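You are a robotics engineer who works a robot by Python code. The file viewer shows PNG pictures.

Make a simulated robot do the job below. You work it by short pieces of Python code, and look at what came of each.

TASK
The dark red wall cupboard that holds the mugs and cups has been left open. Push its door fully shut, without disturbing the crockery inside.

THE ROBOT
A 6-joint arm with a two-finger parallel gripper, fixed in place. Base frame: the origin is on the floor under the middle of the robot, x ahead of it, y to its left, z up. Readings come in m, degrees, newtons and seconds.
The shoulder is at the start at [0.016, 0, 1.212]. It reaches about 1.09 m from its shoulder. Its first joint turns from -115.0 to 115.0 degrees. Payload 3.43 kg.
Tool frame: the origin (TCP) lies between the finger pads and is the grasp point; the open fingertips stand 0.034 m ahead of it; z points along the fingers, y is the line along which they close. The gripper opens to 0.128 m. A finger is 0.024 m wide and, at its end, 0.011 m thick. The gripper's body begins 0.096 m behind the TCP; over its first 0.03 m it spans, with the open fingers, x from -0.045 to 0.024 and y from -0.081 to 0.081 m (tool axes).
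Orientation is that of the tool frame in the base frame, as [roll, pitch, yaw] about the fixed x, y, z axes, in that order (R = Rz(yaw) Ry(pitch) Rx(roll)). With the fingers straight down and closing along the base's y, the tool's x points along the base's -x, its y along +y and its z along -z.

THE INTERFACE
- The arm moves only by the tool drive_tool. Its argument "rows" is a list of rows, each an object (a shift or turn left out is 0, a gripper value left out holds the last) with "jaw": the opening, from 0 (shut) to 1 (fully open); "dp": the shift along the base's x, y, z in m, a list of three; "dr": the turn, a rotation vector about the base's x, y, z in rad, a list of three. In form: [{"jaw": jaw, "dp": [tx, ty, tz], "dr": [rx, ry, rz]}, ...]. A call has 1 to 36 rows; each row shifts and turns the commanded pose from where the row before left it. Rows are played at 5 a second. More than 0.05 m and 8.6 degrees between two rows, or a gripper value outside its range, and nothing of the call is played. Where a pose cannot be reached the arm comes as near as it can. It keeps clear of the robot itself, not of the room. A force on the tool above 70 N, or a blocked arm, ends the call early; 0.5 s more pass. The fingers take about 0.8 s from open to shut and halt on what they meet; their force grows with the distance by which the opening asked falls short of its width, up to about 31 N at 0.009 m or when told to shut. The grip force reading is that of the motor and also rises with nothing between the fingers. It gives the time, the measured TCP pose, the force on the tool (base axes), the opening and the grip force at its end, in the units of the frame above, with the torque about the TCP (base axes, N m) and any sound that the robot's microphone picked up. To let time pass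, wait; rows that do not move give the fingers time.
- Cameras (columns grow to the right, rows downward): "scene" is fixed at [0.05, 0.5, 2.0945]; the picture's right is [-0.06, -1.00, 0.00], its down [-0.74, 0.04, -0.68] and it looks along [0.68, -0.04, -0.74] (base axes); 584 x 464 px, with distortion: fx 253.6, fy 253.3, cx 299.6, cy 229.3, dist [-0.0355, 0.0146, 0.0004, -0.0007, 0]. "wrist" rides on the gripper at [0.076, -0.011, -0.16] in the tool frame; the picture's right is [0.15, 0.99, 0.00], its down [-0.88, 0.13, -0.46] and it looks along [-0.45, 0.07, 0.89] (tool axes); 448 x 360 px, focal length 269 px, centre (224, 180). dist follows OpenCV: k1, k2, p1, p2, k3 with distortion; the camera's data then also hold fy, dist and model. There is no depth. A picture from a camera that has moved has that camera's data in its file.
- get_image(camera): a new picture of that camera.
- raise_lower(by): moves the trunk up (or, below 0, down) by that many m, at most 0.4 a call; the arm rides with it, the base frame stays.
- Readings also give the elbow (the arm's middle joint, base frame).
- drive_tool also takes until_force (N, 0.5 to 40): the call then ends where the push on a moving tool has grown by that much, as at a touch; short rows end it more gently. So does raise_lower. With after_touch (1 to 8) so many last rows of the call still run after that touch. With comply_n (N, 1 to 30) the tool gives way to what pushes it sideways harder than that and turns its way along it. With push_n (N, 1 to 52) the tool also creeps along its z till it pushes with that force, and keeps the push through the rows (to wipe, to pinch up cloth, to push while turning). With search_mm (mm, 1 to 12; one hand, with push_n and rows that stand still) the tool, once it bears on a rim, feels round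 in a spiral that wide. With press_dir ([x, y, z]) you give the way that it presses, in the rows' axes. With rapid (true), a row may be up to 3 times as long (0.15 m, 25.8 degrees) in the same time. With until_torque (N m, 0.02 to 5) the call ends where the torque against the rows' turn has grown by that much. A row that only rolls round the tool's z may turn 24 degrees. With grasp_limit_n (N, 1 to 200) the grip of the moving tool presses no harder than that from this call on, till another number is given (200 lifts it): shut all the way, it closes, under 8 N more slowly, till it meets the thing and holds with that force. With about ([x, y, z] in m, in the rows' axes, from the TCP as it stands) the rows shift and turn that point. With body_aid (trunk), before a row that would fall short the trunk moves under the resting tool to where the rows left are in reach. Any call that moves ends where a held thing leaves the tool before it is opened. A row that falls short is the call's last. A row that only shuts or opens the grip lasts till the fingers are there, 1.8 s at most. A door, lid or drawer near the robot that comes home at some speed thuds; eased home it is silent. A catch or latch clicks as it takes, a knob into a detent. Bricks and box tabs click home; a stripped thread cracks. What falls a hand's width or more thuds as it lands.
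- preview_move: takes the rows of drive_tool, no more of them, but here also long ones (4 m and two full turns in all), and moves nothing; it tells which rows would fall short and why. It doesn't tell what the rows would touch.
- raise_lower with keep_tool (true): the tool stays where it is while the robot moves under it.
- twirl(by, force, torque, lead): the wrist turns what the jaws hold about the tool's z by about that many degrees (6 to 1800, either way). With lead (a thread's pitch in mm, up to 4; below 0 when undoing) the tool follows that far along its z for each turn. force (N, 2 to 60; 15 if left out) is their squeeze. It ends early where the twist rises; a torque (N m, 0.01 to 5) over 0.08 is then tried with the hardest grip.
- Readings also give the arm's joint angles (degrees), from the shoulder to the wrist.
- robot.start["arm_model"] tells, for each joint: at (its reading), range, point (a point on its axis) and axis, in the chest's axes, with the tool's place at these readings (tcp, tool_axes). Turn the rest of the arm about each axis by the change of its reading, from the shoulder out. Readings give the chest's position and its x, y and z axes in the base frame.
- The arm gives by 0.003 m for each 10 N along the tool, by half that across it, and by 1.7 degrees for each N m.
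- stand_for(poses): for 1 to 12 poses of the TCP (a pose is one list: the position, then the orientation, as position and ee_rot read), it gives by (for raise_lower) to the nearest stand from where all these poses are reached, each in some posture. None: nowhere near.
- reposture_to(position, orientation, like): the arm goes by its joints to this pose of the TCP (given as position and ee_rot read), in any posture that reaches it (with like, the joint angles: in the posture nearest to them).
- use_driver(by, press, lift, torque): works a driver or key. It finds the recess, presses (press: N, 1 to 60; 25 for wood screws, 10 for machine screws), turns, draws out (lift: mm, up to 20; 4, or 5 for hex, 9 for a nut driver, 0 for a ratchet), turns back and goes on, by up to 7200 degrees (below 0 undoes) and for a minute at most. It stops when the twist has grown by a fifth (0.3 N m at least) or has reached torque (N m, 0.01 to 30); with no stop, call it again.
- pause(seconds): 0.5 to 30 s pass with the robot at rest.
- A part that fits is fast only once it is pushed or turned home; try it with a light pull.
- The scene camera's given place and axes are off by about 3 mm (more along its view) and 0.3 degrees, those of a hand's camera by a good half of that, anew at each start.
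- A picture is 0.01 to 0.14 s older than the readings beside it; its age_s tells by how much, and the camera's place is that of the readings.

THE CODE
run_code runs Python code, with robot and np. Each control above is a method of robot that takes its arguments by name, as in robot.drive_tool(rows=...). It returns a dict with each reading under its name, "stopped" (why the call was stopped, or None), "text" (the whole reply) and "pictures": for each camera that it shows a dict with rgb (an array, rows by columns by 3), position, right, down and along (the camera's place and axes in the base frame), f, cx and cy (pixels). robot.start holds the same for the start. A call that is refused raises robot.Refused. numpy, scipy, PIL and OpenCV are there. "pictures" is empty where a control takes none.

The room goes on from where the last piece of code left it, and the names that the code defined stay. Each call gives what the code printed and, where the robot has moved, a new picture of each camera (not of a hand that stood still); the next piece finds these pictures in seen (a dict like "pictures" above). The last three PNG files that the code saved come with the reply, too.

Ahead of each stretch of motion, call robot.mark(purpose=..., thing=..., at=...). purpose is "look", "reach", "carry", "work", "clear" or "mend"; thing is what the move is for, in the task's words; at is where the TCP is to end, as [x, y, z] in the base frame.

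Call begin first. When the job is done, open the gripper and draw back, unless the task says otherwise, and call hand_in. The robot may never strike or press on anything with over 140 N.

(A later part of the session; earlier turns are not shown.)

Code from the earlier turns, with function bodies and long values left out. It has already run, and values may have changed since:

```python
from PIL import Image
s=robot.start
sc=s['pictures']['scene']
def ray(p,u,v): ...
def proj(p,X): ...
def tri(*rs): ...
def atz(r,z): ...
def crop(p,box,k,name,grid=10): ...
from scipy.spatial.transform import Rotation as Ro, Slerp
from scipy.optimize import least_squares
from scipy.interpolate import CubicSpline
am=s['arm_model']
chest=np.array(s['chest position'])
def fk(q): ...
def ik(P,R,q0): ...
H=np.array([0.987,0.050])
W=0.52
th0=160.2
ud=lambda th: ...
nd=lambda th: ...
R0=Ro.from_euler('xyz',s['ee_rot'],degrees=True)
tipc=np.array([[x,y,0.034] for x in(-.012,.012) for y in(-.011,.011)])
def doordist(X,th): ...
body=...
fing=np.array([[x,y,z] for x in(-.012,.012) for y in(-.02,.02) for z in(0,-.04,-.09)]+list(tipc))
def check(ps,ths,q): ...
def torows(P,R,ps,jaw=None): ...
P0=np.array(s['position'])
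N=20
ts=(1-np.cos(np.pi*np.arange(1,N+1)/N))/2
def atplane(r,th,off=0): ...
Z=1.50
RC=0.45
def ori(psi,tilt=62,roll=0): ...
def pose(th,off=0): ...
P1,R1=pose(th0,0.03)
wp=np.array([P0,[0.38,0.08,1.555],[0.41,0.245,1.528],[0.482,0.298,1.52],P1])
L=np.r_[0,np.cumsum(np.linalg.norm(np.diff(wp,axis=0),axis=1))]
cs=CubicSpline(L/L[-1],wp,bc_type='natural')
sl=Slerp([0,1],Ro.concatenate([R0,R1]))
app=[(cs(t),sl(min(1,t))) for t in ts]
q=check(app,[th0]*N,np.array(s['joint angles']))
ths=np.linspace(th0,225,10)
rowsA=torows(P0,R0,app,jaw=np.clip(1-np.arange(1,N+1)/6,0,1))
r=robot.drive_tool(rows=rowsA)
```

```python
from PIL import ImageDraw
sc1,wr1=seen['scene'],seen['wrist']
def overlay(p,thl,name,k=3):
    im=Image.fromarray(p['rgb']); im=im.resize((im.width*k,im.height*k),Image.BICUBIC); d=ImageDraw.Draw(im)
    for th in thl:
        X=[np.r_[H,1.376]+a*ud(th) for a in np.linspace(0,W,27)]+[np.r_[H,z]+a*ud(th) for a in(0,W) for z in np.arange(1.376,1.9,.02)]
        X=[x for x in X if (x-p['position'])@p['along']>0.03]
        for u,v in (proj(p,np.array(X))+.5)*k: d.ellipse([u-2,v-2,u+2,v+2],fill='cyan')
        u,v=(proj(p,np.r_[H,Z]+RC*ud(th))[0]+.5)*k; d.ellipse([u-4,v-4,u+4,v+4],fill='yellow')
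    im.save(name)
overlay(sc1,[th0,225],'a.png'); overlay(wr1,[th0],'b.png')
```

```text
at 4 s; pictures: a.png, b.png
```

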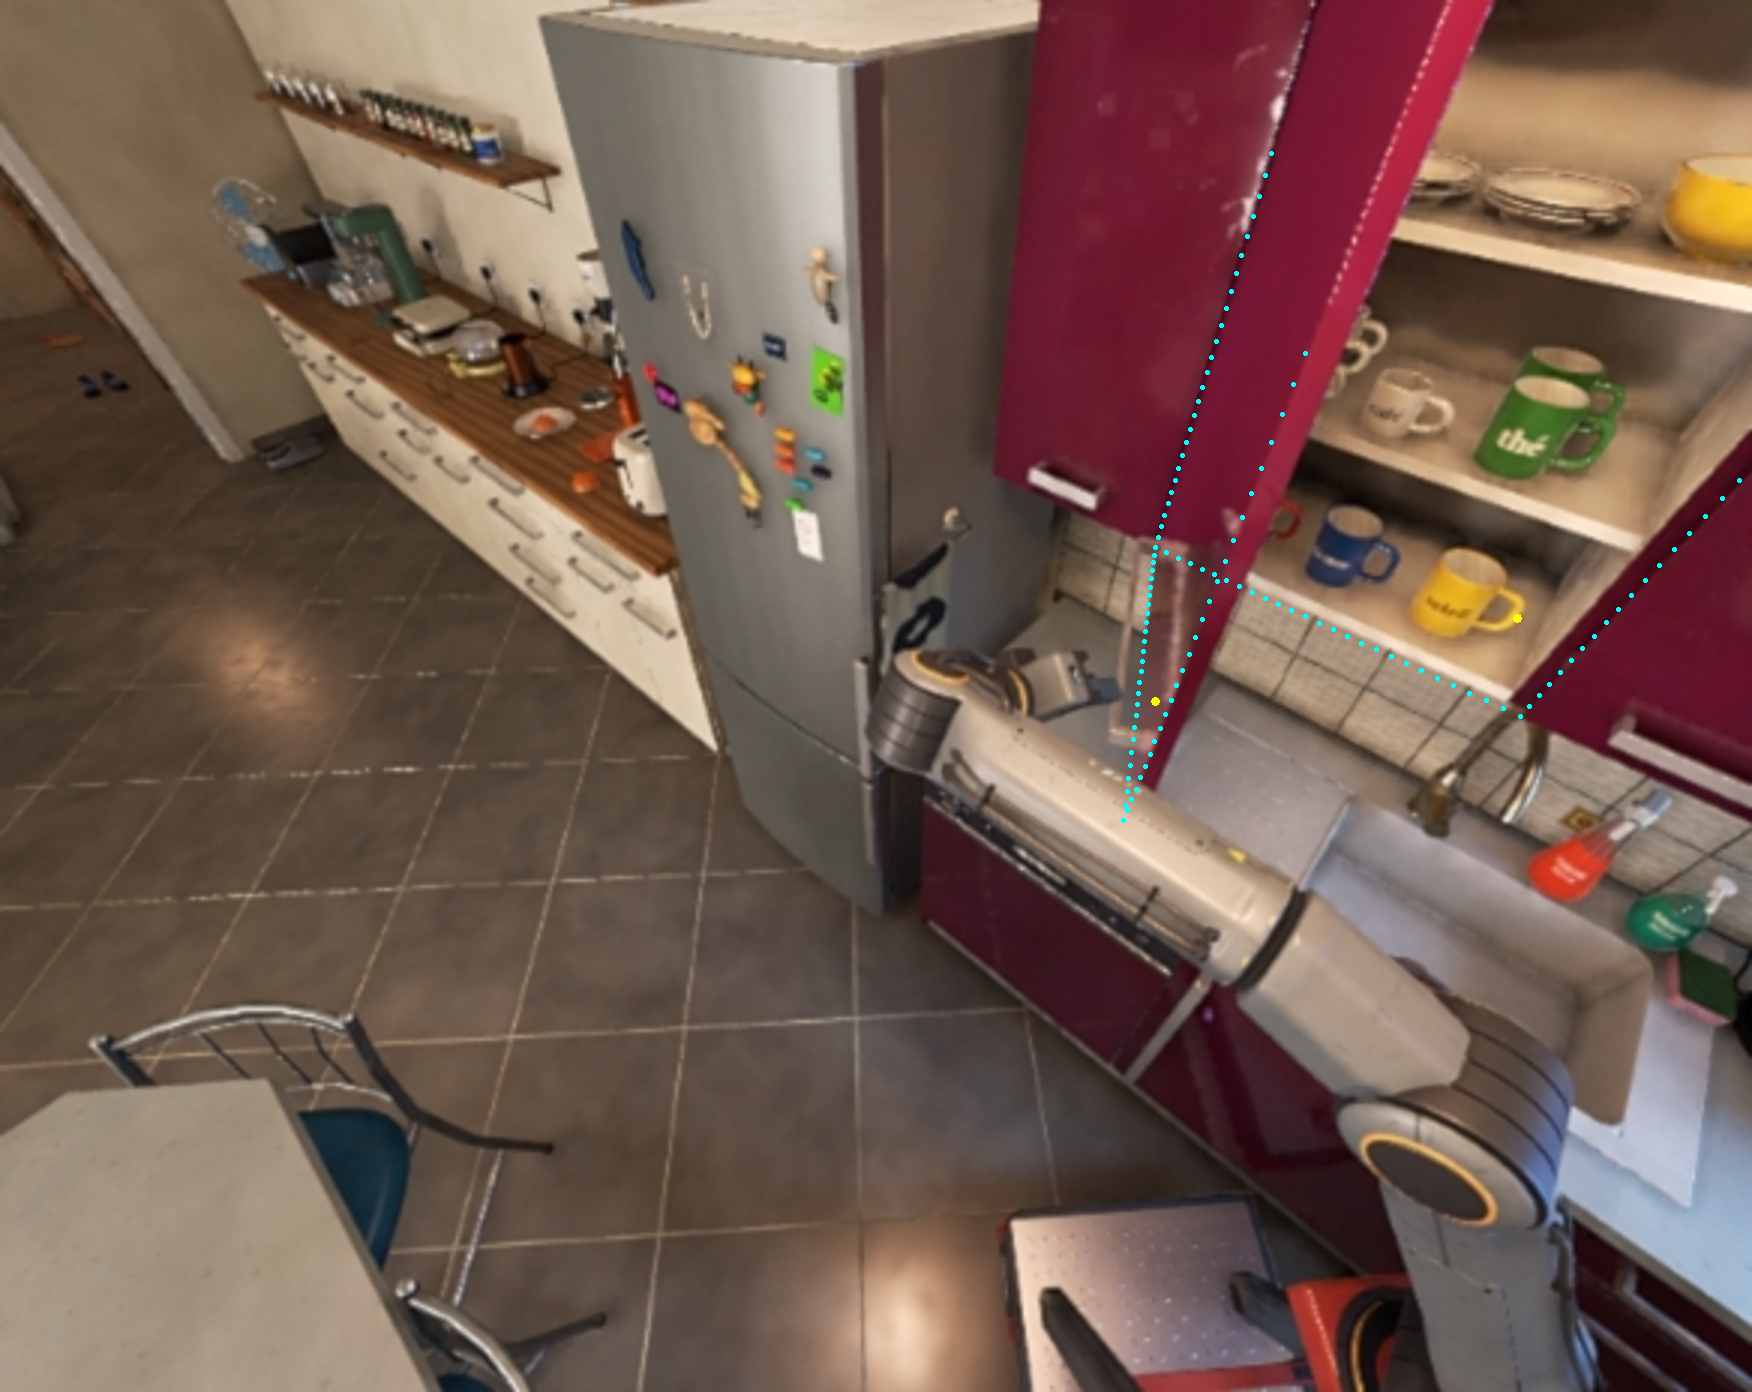

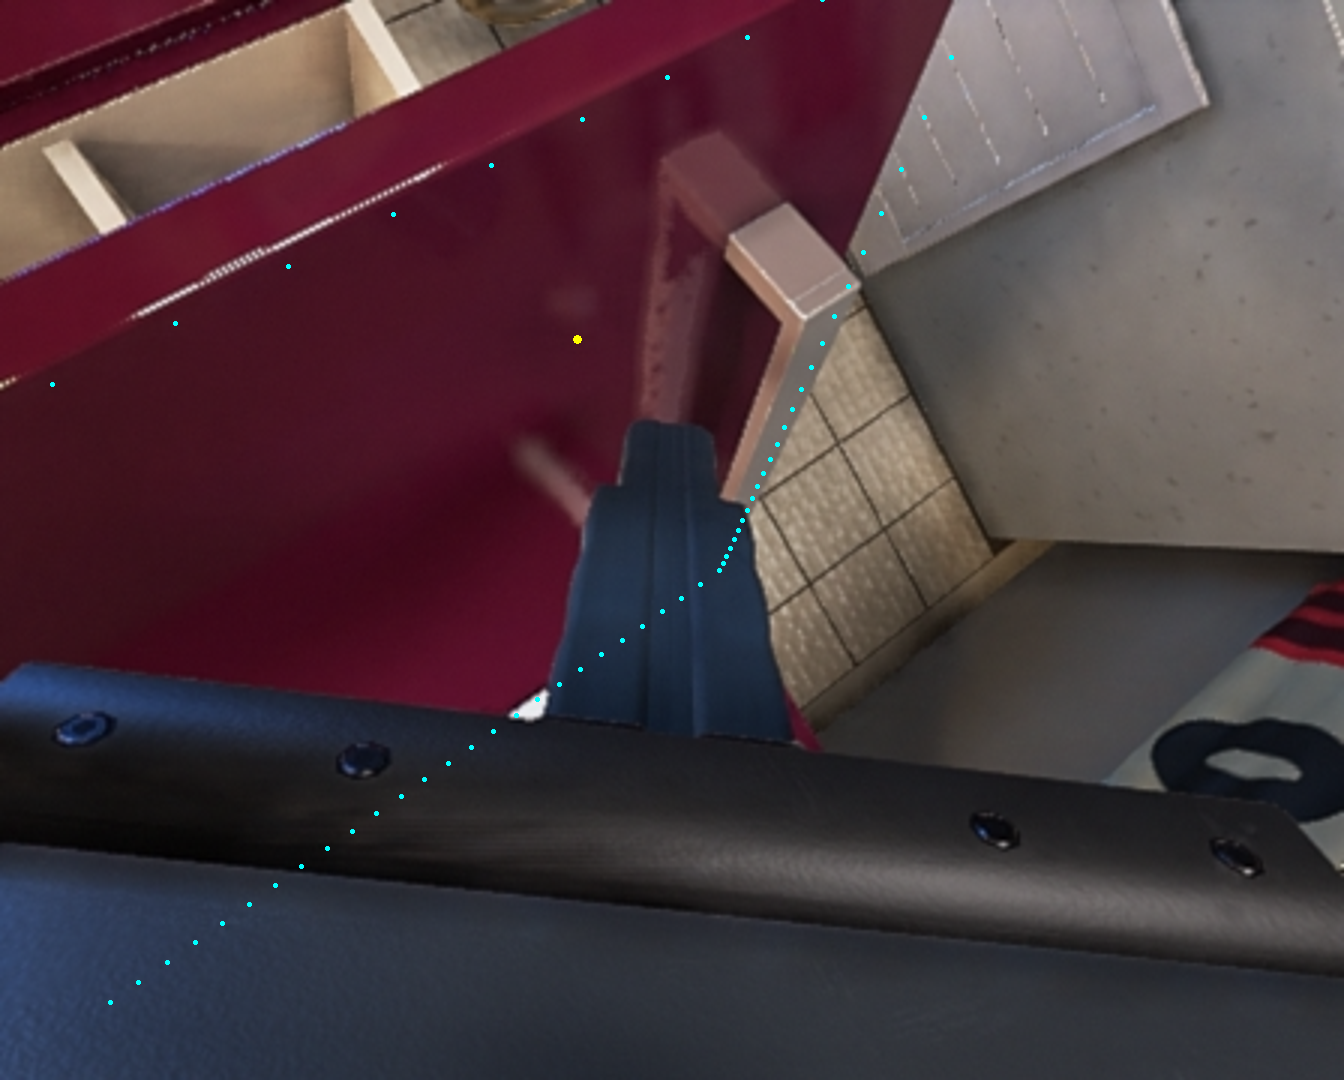

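```python
thE=219.0
S=0.03+RC*np.radians(thE-th0)
v=np.r_[0.004,np.full(5,0.006)]; k=np.arange(1,31)/30
base=0.006-0.003*k; bump=np.sin(np.pi*k)**1.2
v=np.r_[v,base+bump*(S-v.sum()-base.sum())/bump.sum()]
ss=np.cumsum(v); print(v.max())
push=[pose(th0,0.03-x) if x<0.03 else pose(th0+np.degrees((x-0.03)/RC)) for x in ss]
robot.mark(purpose='work',thing='door of the dark red wall cupboard',at=push[-1][0].tolist())
r=robot.drive_tool(rows=torows(P1,R1,push)); print(r['text'],push[-1][0])
```

```text
0.022503505059055524
time: 12.0
position: [0.613, -0.2045, 1.5177]
ee_rot: [-122.6, 28.7, -153.4]
force: [0.8, -1.2, 0.4]
moment: [0.01, 0.02, -0.01]
finger_gap: 0.0002
grasp_force: 23.3
joint angles: [5.8, -2.3, 0.0, 97.6, -54.6, 44.8, 9.9]
elbow: [0.0405, -0.0022, 1.6317]
joints allow a turn about the tool's z of: [160.0, -180.0]
trunk travel left (down, up): [-0.727, 0.063]
chest position: [0.0164, -0.0009, 1.2122]
chest axes: [[1.0, 0.0, 0.0], [0.0, 1.0, 0.0], [0.0, 0.0, 1.0]] [ 0.61208149 -0.20605985  1.51596203]
at 12 s; pictures: scene, wrist
```

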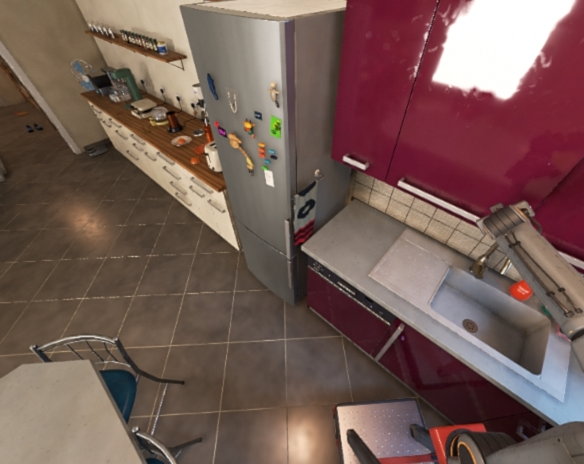

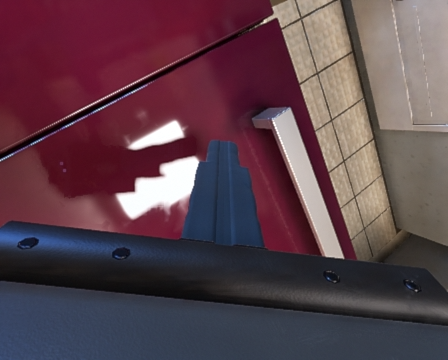

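```python
sc2,wr2=seen['scene'],seen['wrist']
overlay(sc2,[219,225],'a.png'); overlay(wr2,[219,225],'b.png')
crop(wr2,(200,0,320,130),9,'c.png')
```

```text
at 12 s; pictures: a.png, b.png, c.png
```

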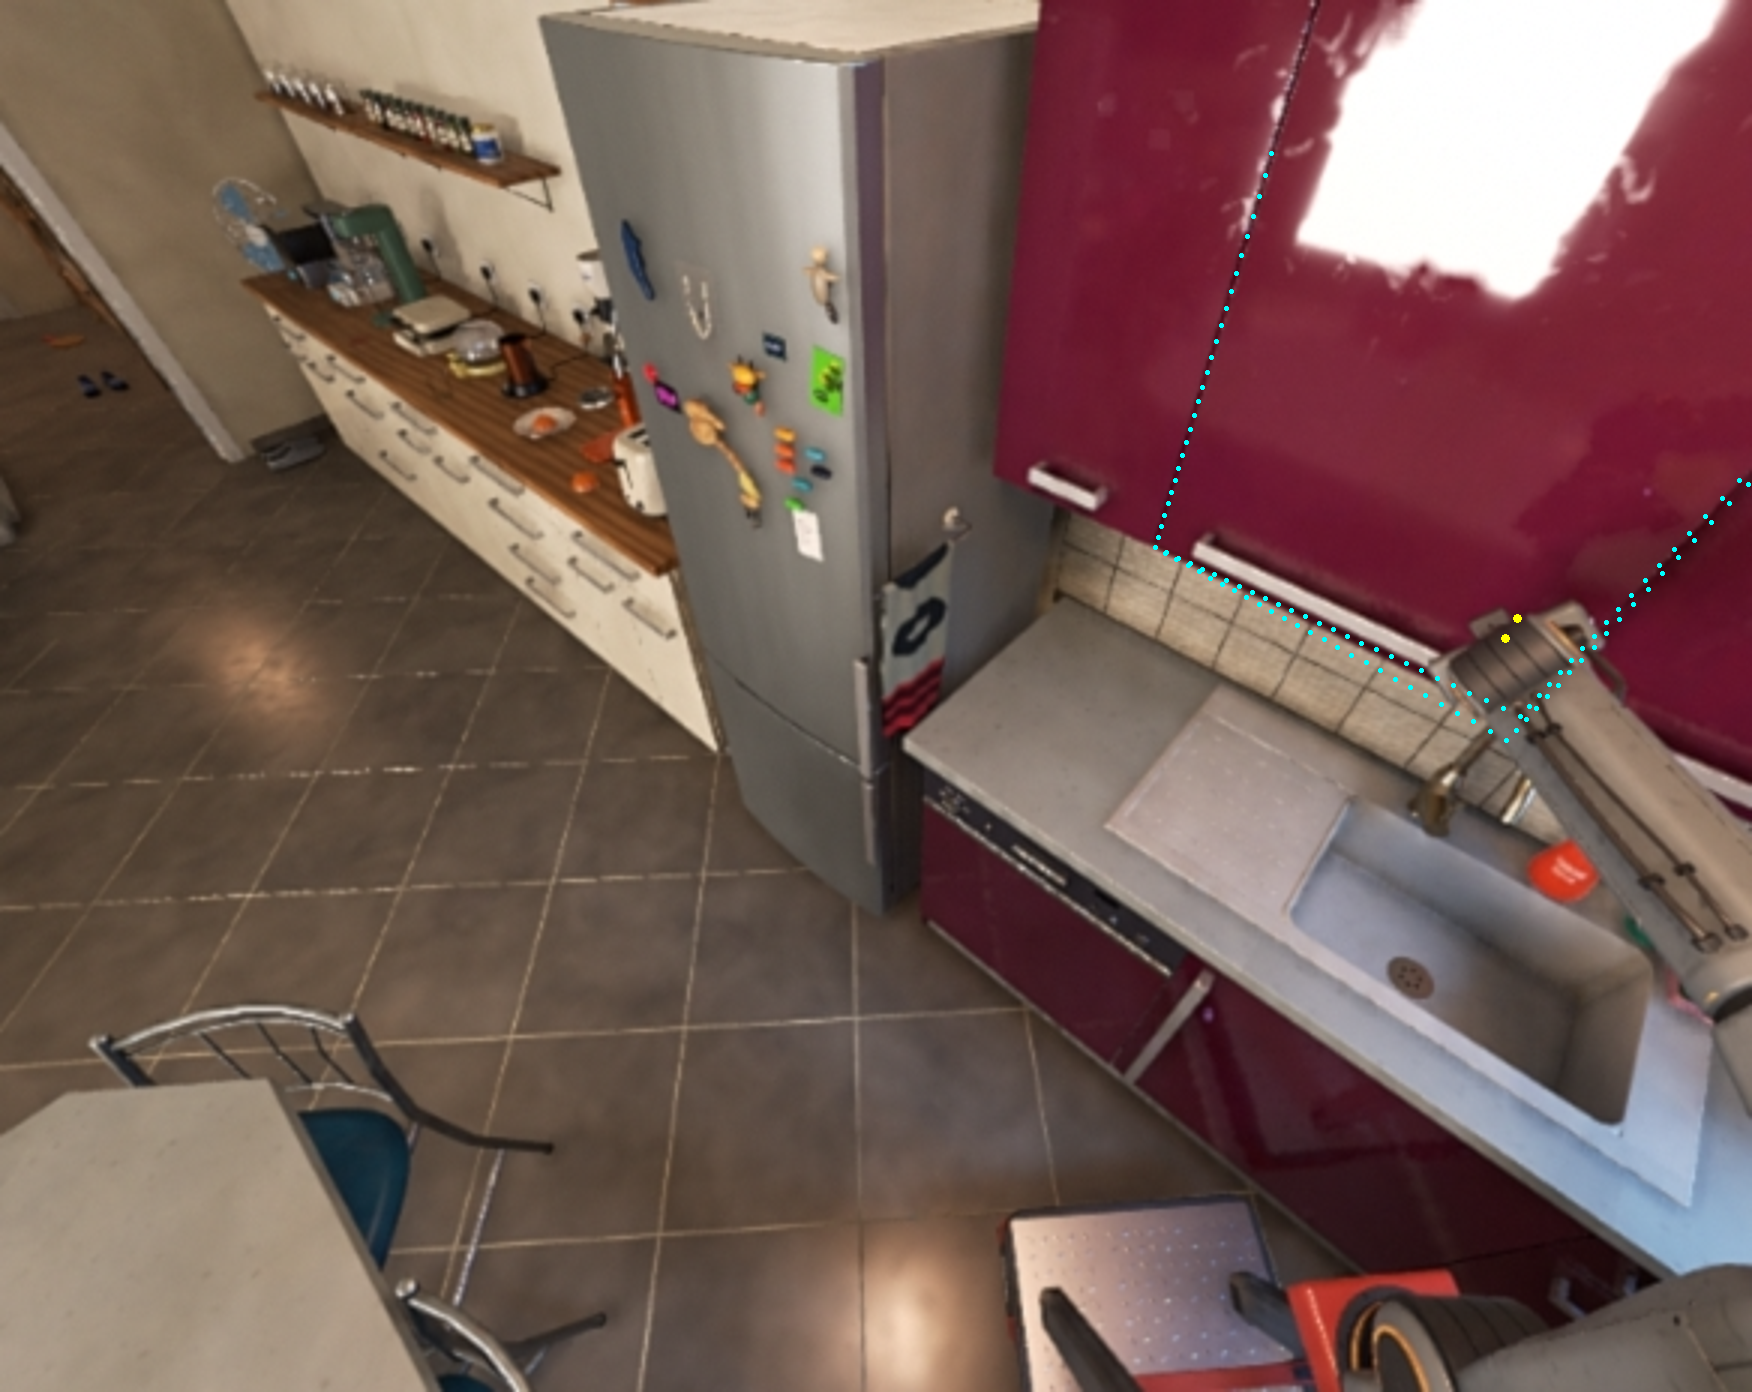

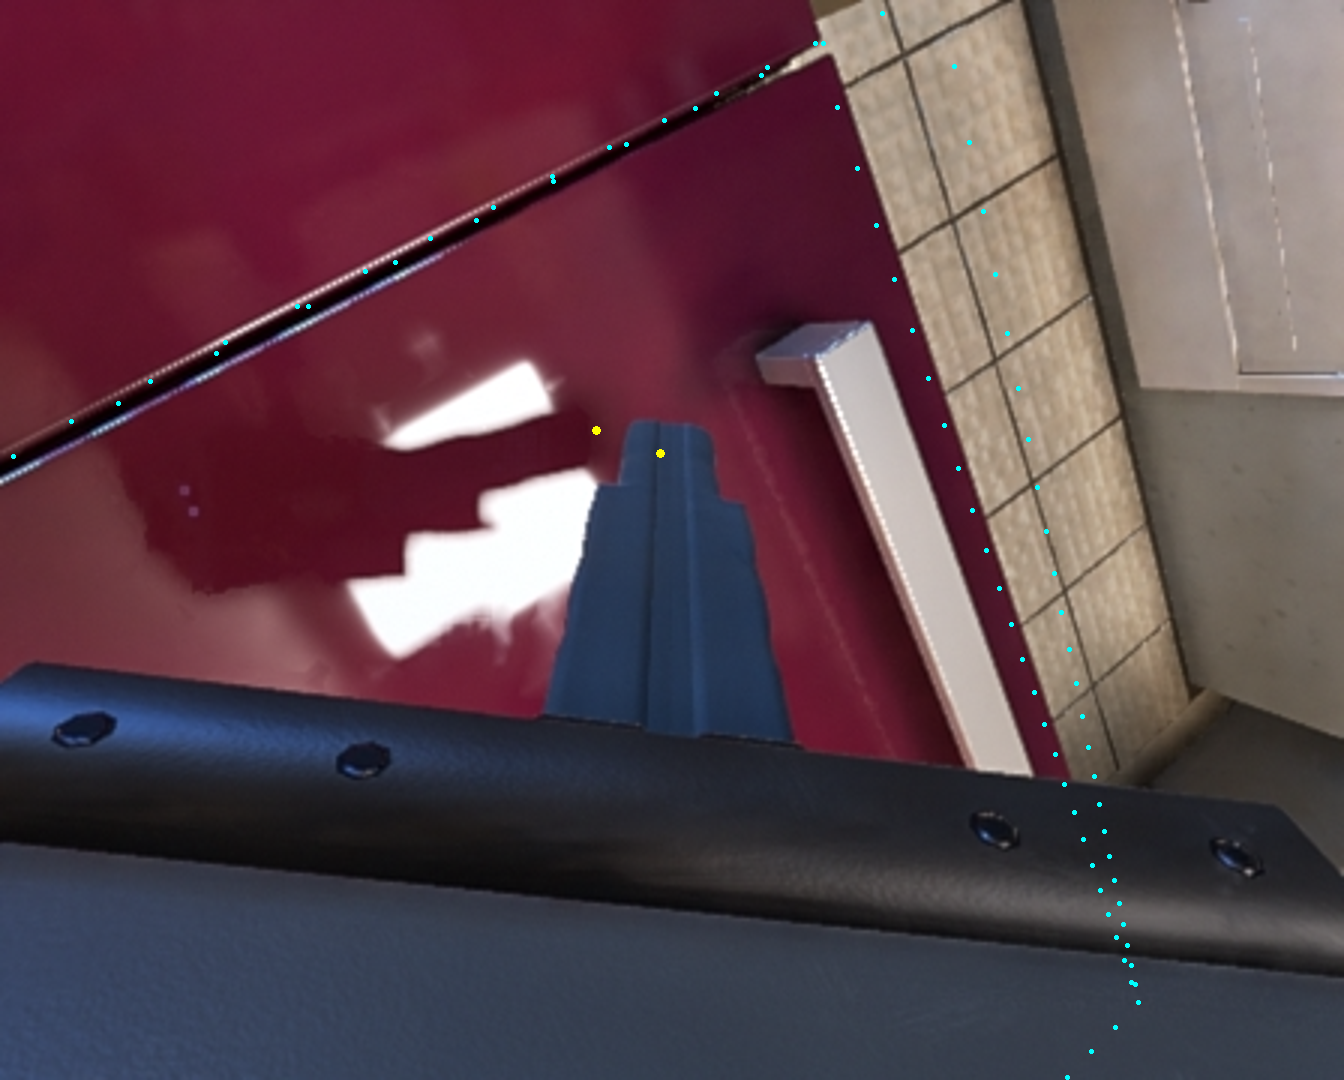

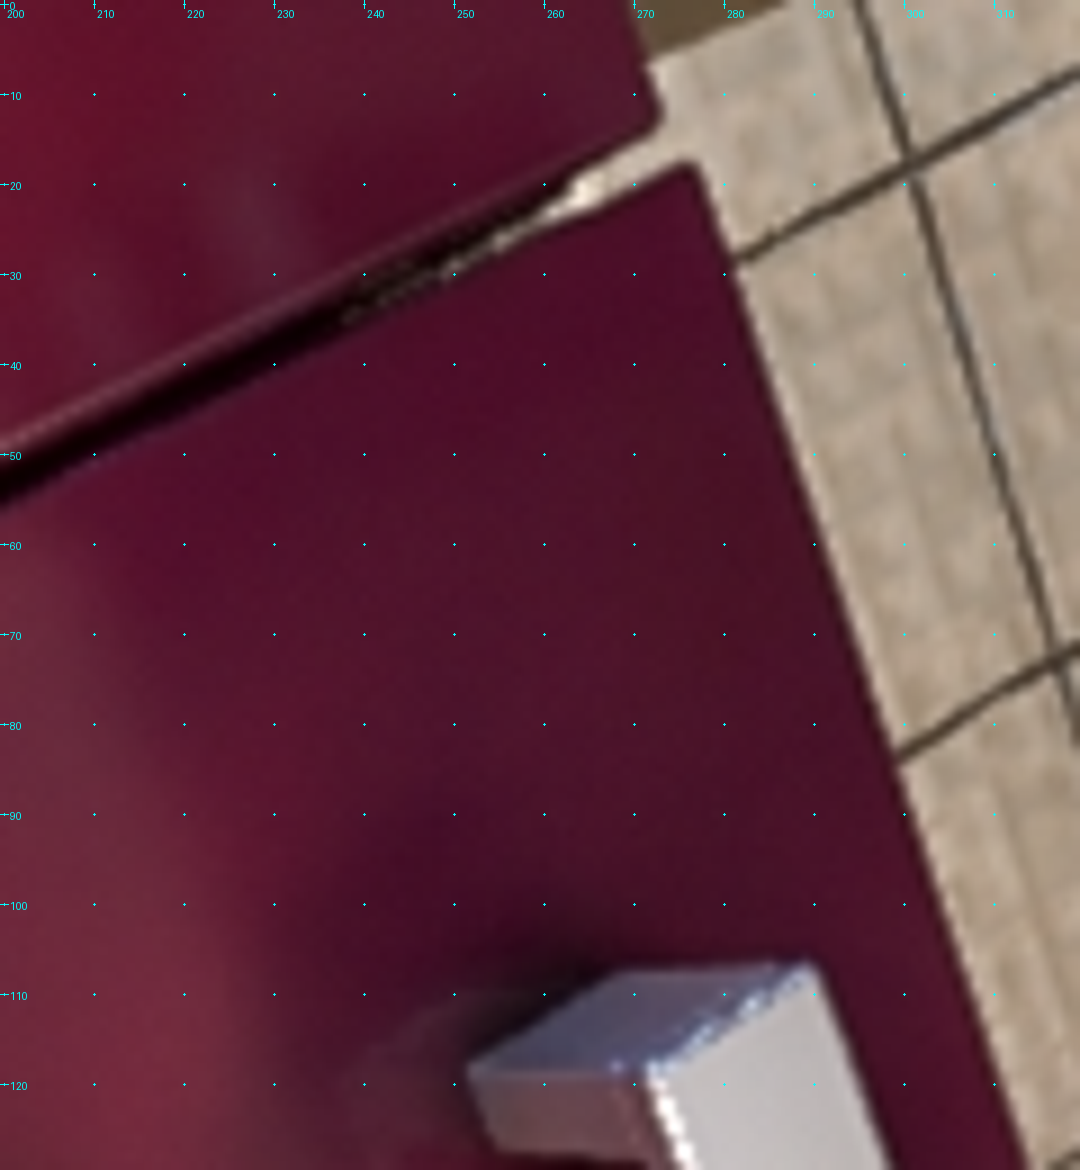

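```python
g=robot.get_image(camera='wrist'); wr3=g['pictures']['wrist']; print(g['text'])
def edge(p,v,u0,u1):
    a=p['rgb'][v,u0:u1,1].astype(float); m=(a[:3].mean()+a[-3:].mean())/2
    i=np.argmax(a>m); return u0+i-1+(m-a[i-1])/(a[i]-a[i-1])
for p in (wr2,wr3):
    vs=[v for v in range(20,76) if not 25<v<33]; us=[edge(p,v,int(271+v/3)-5,int(271+v/3)+6) for v in vs]
    c=np.polyfit(vs,us,1); print(c,[round(edge(p,v,int(269.5+v/3)-5,int(269.5+v/3)+6)-np.polyval(c,v),2) for v in(0,1,2,8,9,10)])
crop(wr3,(200,0,320,130),9,'c.png')
```

```text
taken
[  0.3310401  271.16947212] [np.float64(-1.85), np.float64(-1.98), np.float64(-1.98), np.float64(-2.07), np.float64(-2.01), np.float64(-2.01)]
[  0.33117334 271.16182827] [np.float64(-1.78), np.float64(-1.92), np.float64(-1.89), np.float64(-2.06), np.float64(-2.02), np.float64(-2.0)]
at 12 s; pictures: c.png
```

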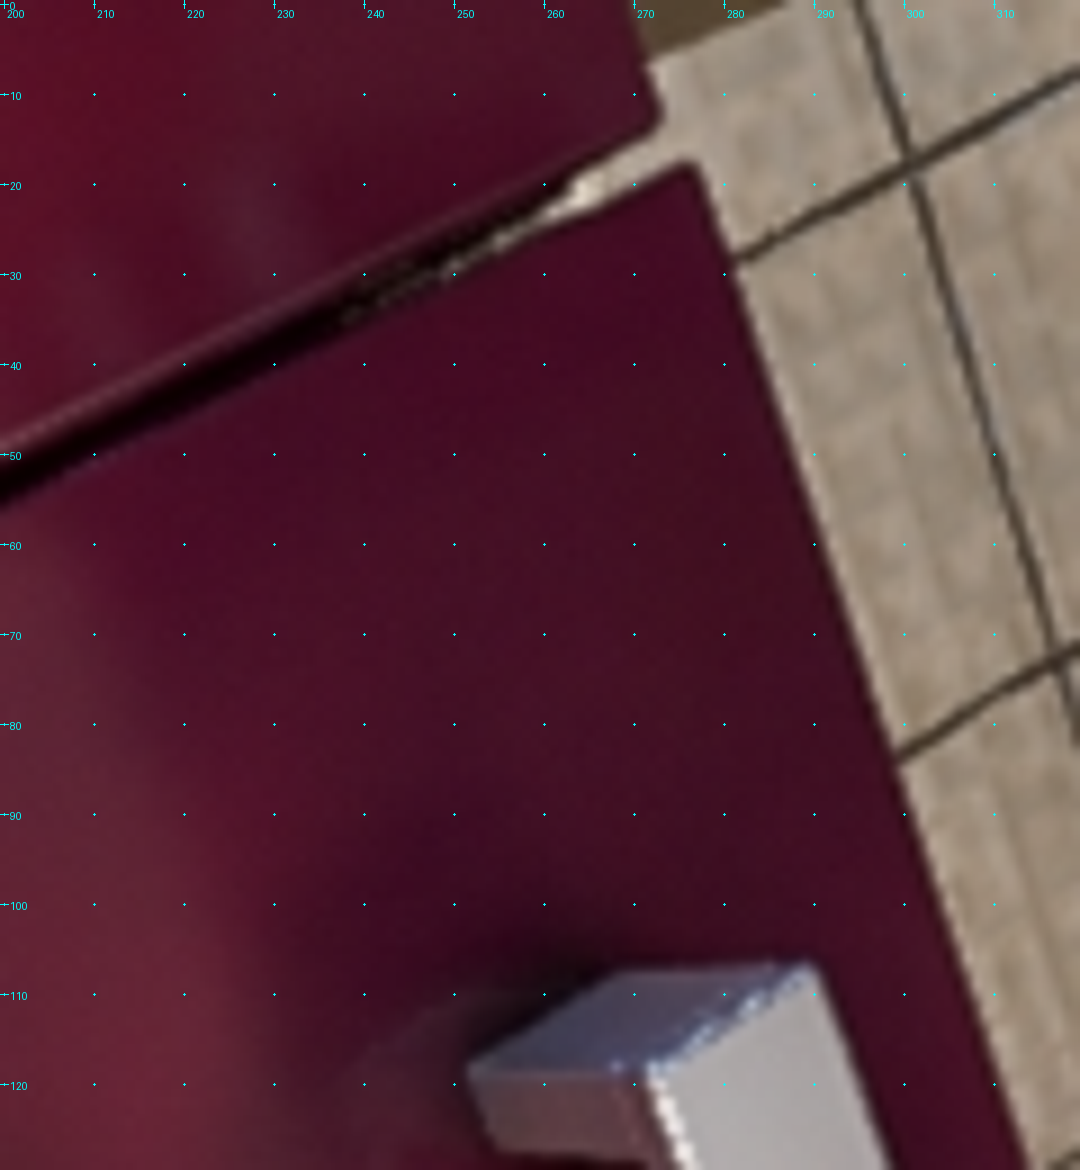

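```python
Pc,Rc=push[-1]
fin=[(pose(t)[0],Rc) for t in np.linspace(thE,226.5,14)[1:]]
robot.mark(purpose='work',thing='door of the dark red wall cupboard',at=pose(225)[0].tolist())
r=robot.drive_tool(rows=torows(Pc,Rc,fin),until_force=6); print(r['text'],pose(225)[0])
```

```text
time: 14.5
position: [0.6344, -0.233, 1.517]
ee_rot: [-122.6, 28.7, -153.4]
force: [-0.9, 0.5, 0.5]
moment: [-0.03, -0.01, 0.0]
finger_gap: 0.0002
grasp_force: 22.7
joint angles: [8.8, 1.0, 0.0, 93.8, -52.7, 42.6, 7.0]
elbow: [0.0646, -0.0072, 1.6303]
joints allow a turn about the tool's z of: [160.0, -180.0]
trunk travel left (down, up): [-0.727, 0.063]
chest position: [0.0163, -0.0009, 1.2122]
chest axes: [[1.0, -0.0001, 0.0001], [0.0001, 1.0, 0.0], [-0.0001, 0.0, 1.0]]
stopped in row 10: the force on the tool changed by as much as was asked; the commanded pose now lies on the row's line, as far along as the tool got [ 0.64234231 -0.24173841  1.51596203]
at 15 s; pictures: scene, wrist
```

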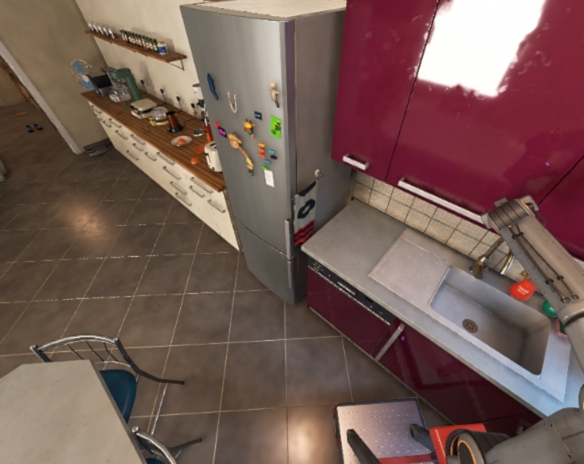

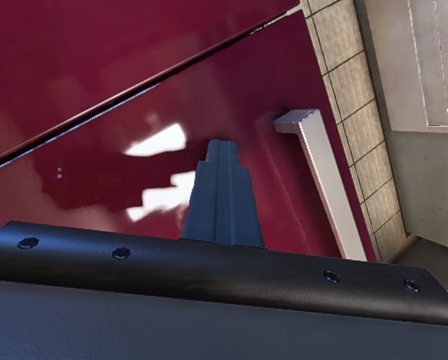

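```python
sc4,wr4=seen['scene'],seen['wrist']
crop(wr4,(230,0,350,130),9,'c.png')
p=wr4
vs=[v for v in range(22,70)]; us=[edge(p,v,int(298.5+v/3)-5,int(298.5+v/3)+6) for v in vs]
c=np.polyfit(vs,us,1); print(c,np.std(us-np.polyval(c,vs)),[round(edge(p,v,int(298+v/3)-5,int(298+v/3)+6)-np.polyval(c,v),2) for v in(0,1,2,3,4)])
print('nb corner',tri(ray(wr2,273.3,13),ray(sc1,506,239.3)))
print('handle corner',tri(ray(wr2,290,106.5),ray(wr4,319,110)))
Image.fromarray(np.hstack([sc2['rgb'][:260,370:],sc4['rgb'][:260,370:]])).resize((428*4,260*4),Image.BICUBIC).save('a.png')
```

```text
[2.94157214e-01 2.99263955e+02] 0.0912835070019431 [np.float64(-0.15), np.float64(-0.17), np.float64(-0.34), np.float64(-0.97), np.float64(-2.11)]
nb corner (array([ 0.6143, -0.3127,  1.3778]), [0.001, 0.001])
handle corner (array([ 0.6516, -0.2396,  1.4144]), [0.0003, 0.0003])
at 15 s; pictures: c.png, a.png
```

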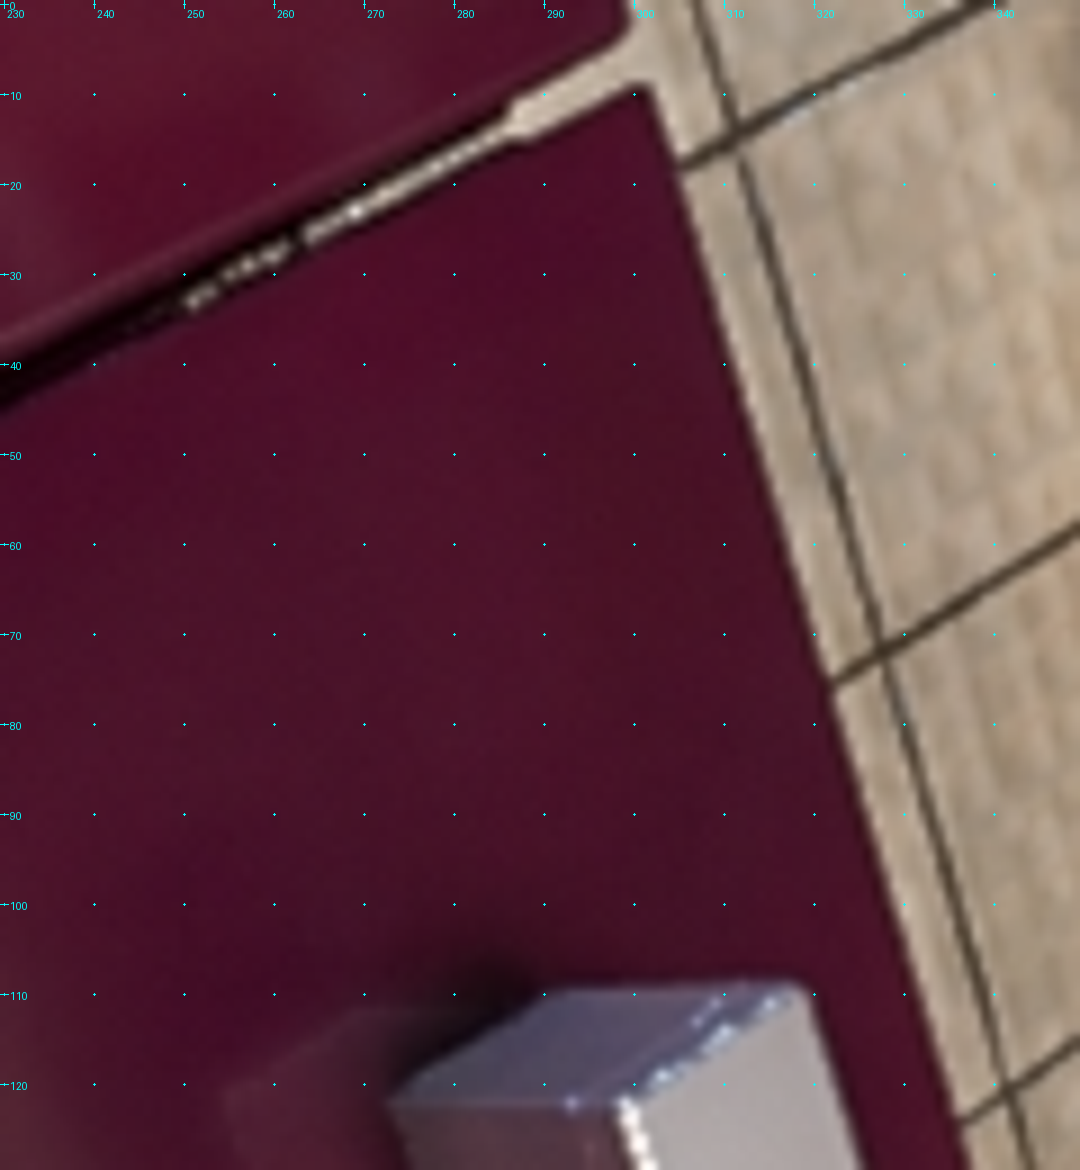

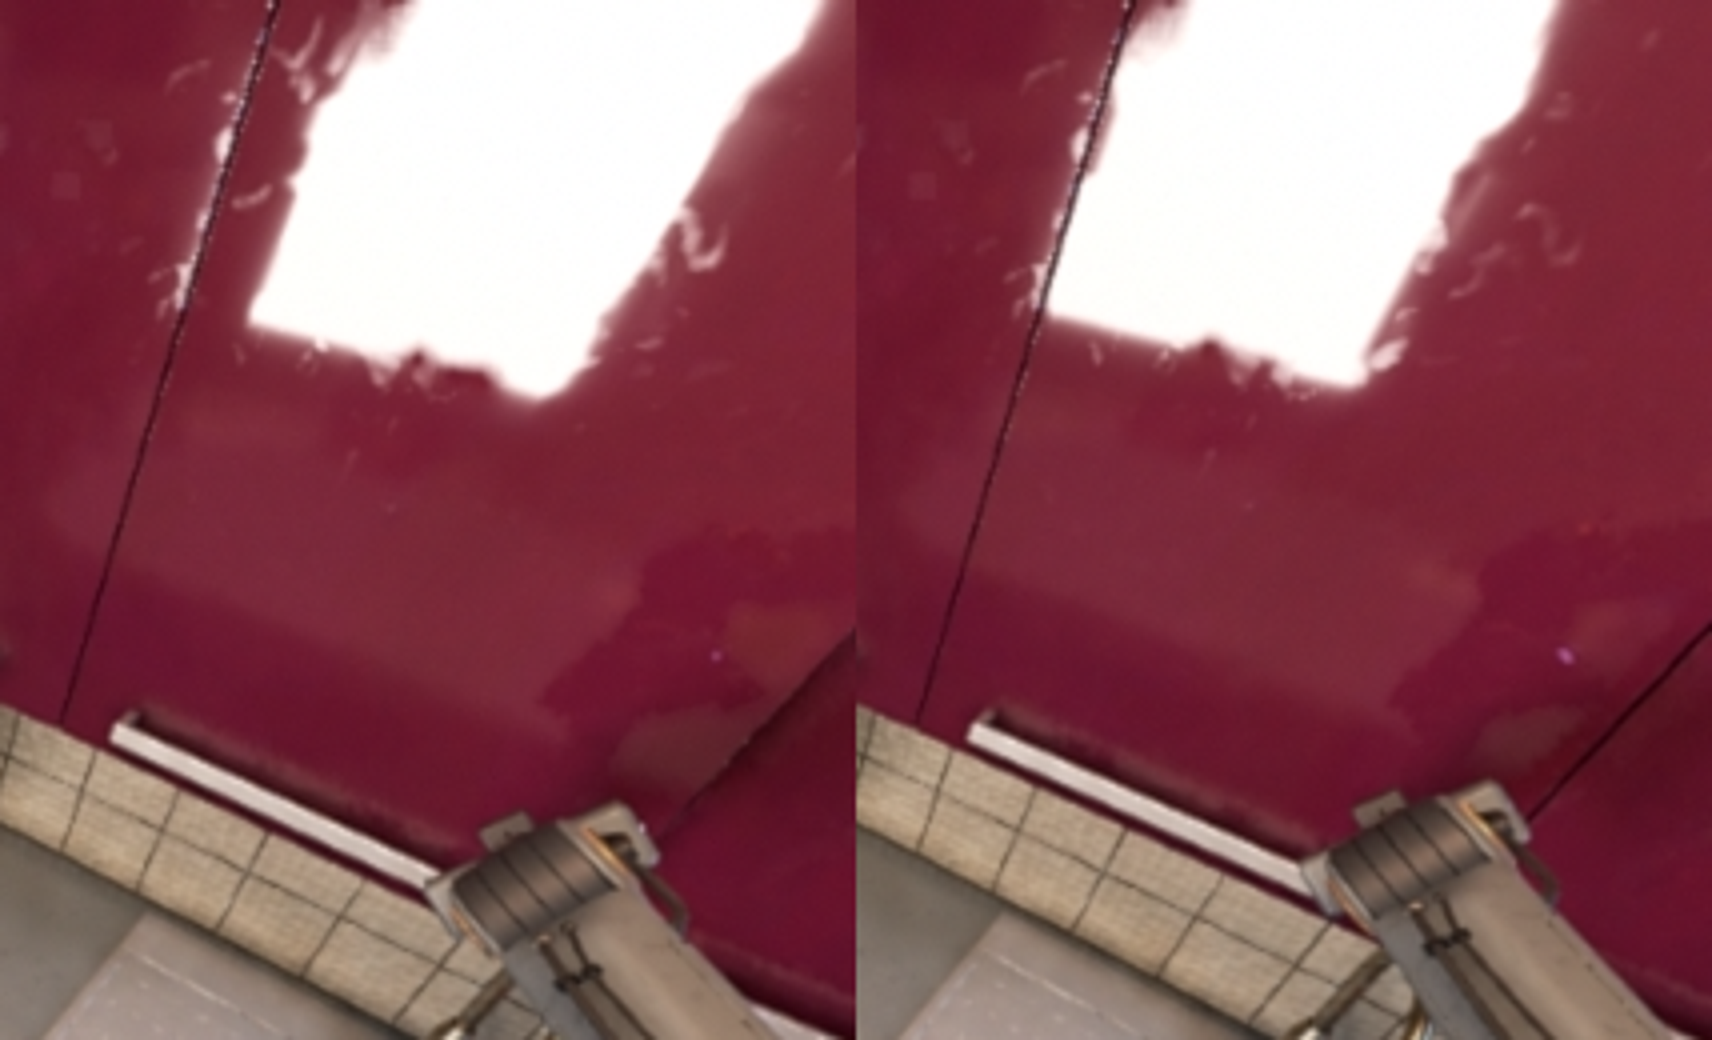

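```python
Pn=np.array(r['position']); n=nd(225); M=10
tt=(1-np.cos(np.pi*np.arange(0,M+1)/M))/2*0.16
rows=[{'dp':(n*d).tolist(),'jaw':float(np.clip((i-3)/4,0,1))} for i,d in enumerate(np.diff(tt))]
pv=robot.preview_move(rows=rows)['text']; print(pv)
if 'every row' in pv:
    robot.mark(purpose='clear',thing='door of the dark red wall cupboard',at=(Pn+0.16*n).tolist())
    r=robot.drive_tool(rows=rows); print(r['text'])
```

```text
every row is in reach
time: 16.9
position: [0.5195, -0.1193, 1.5176]
ee_rot: [-122.2, 28.8, -153.1]
force: [-0.1, 0.2, 0.7]
moment: [-0.01, 0.01, -0.03]
finger_gap: 0.1276
grasp_force: 0.1
joint angles: [-6.8, -14.9, 0.0, 109.6, -59.3, 55.3, 18.7]
elbow: [-0.0528, -0.0069, 1.6294]
joints allow a turn about the tool's z of: [150.0, -190.0]
trunk travel left (down, up): [-0.727, 0.063]
chest position: [0.0163, -0.0009, 1.2122]
chest axes: [[1.0, 0.0, 0.0], [0.0, 1.0, 0.0], [0.0, 0.0, 1.0]]
at 17 s; pictures: scene, wrist
```

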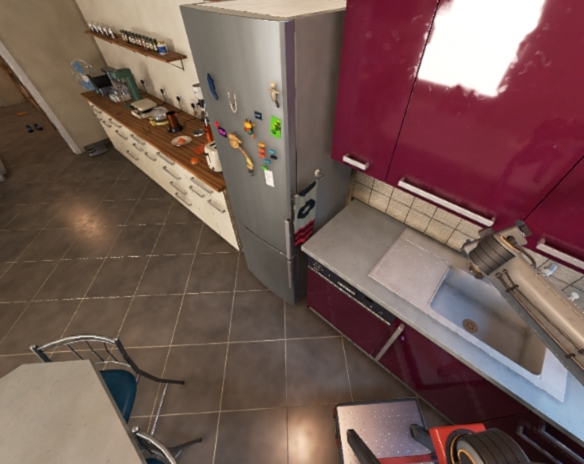

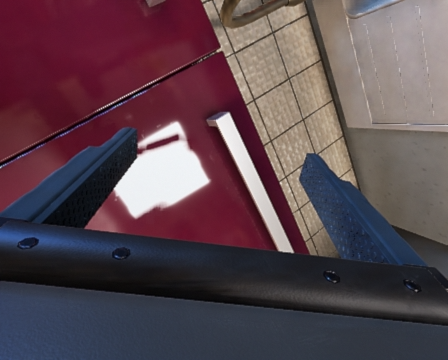

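Request:
hand_in()

```text
Handed in.
```

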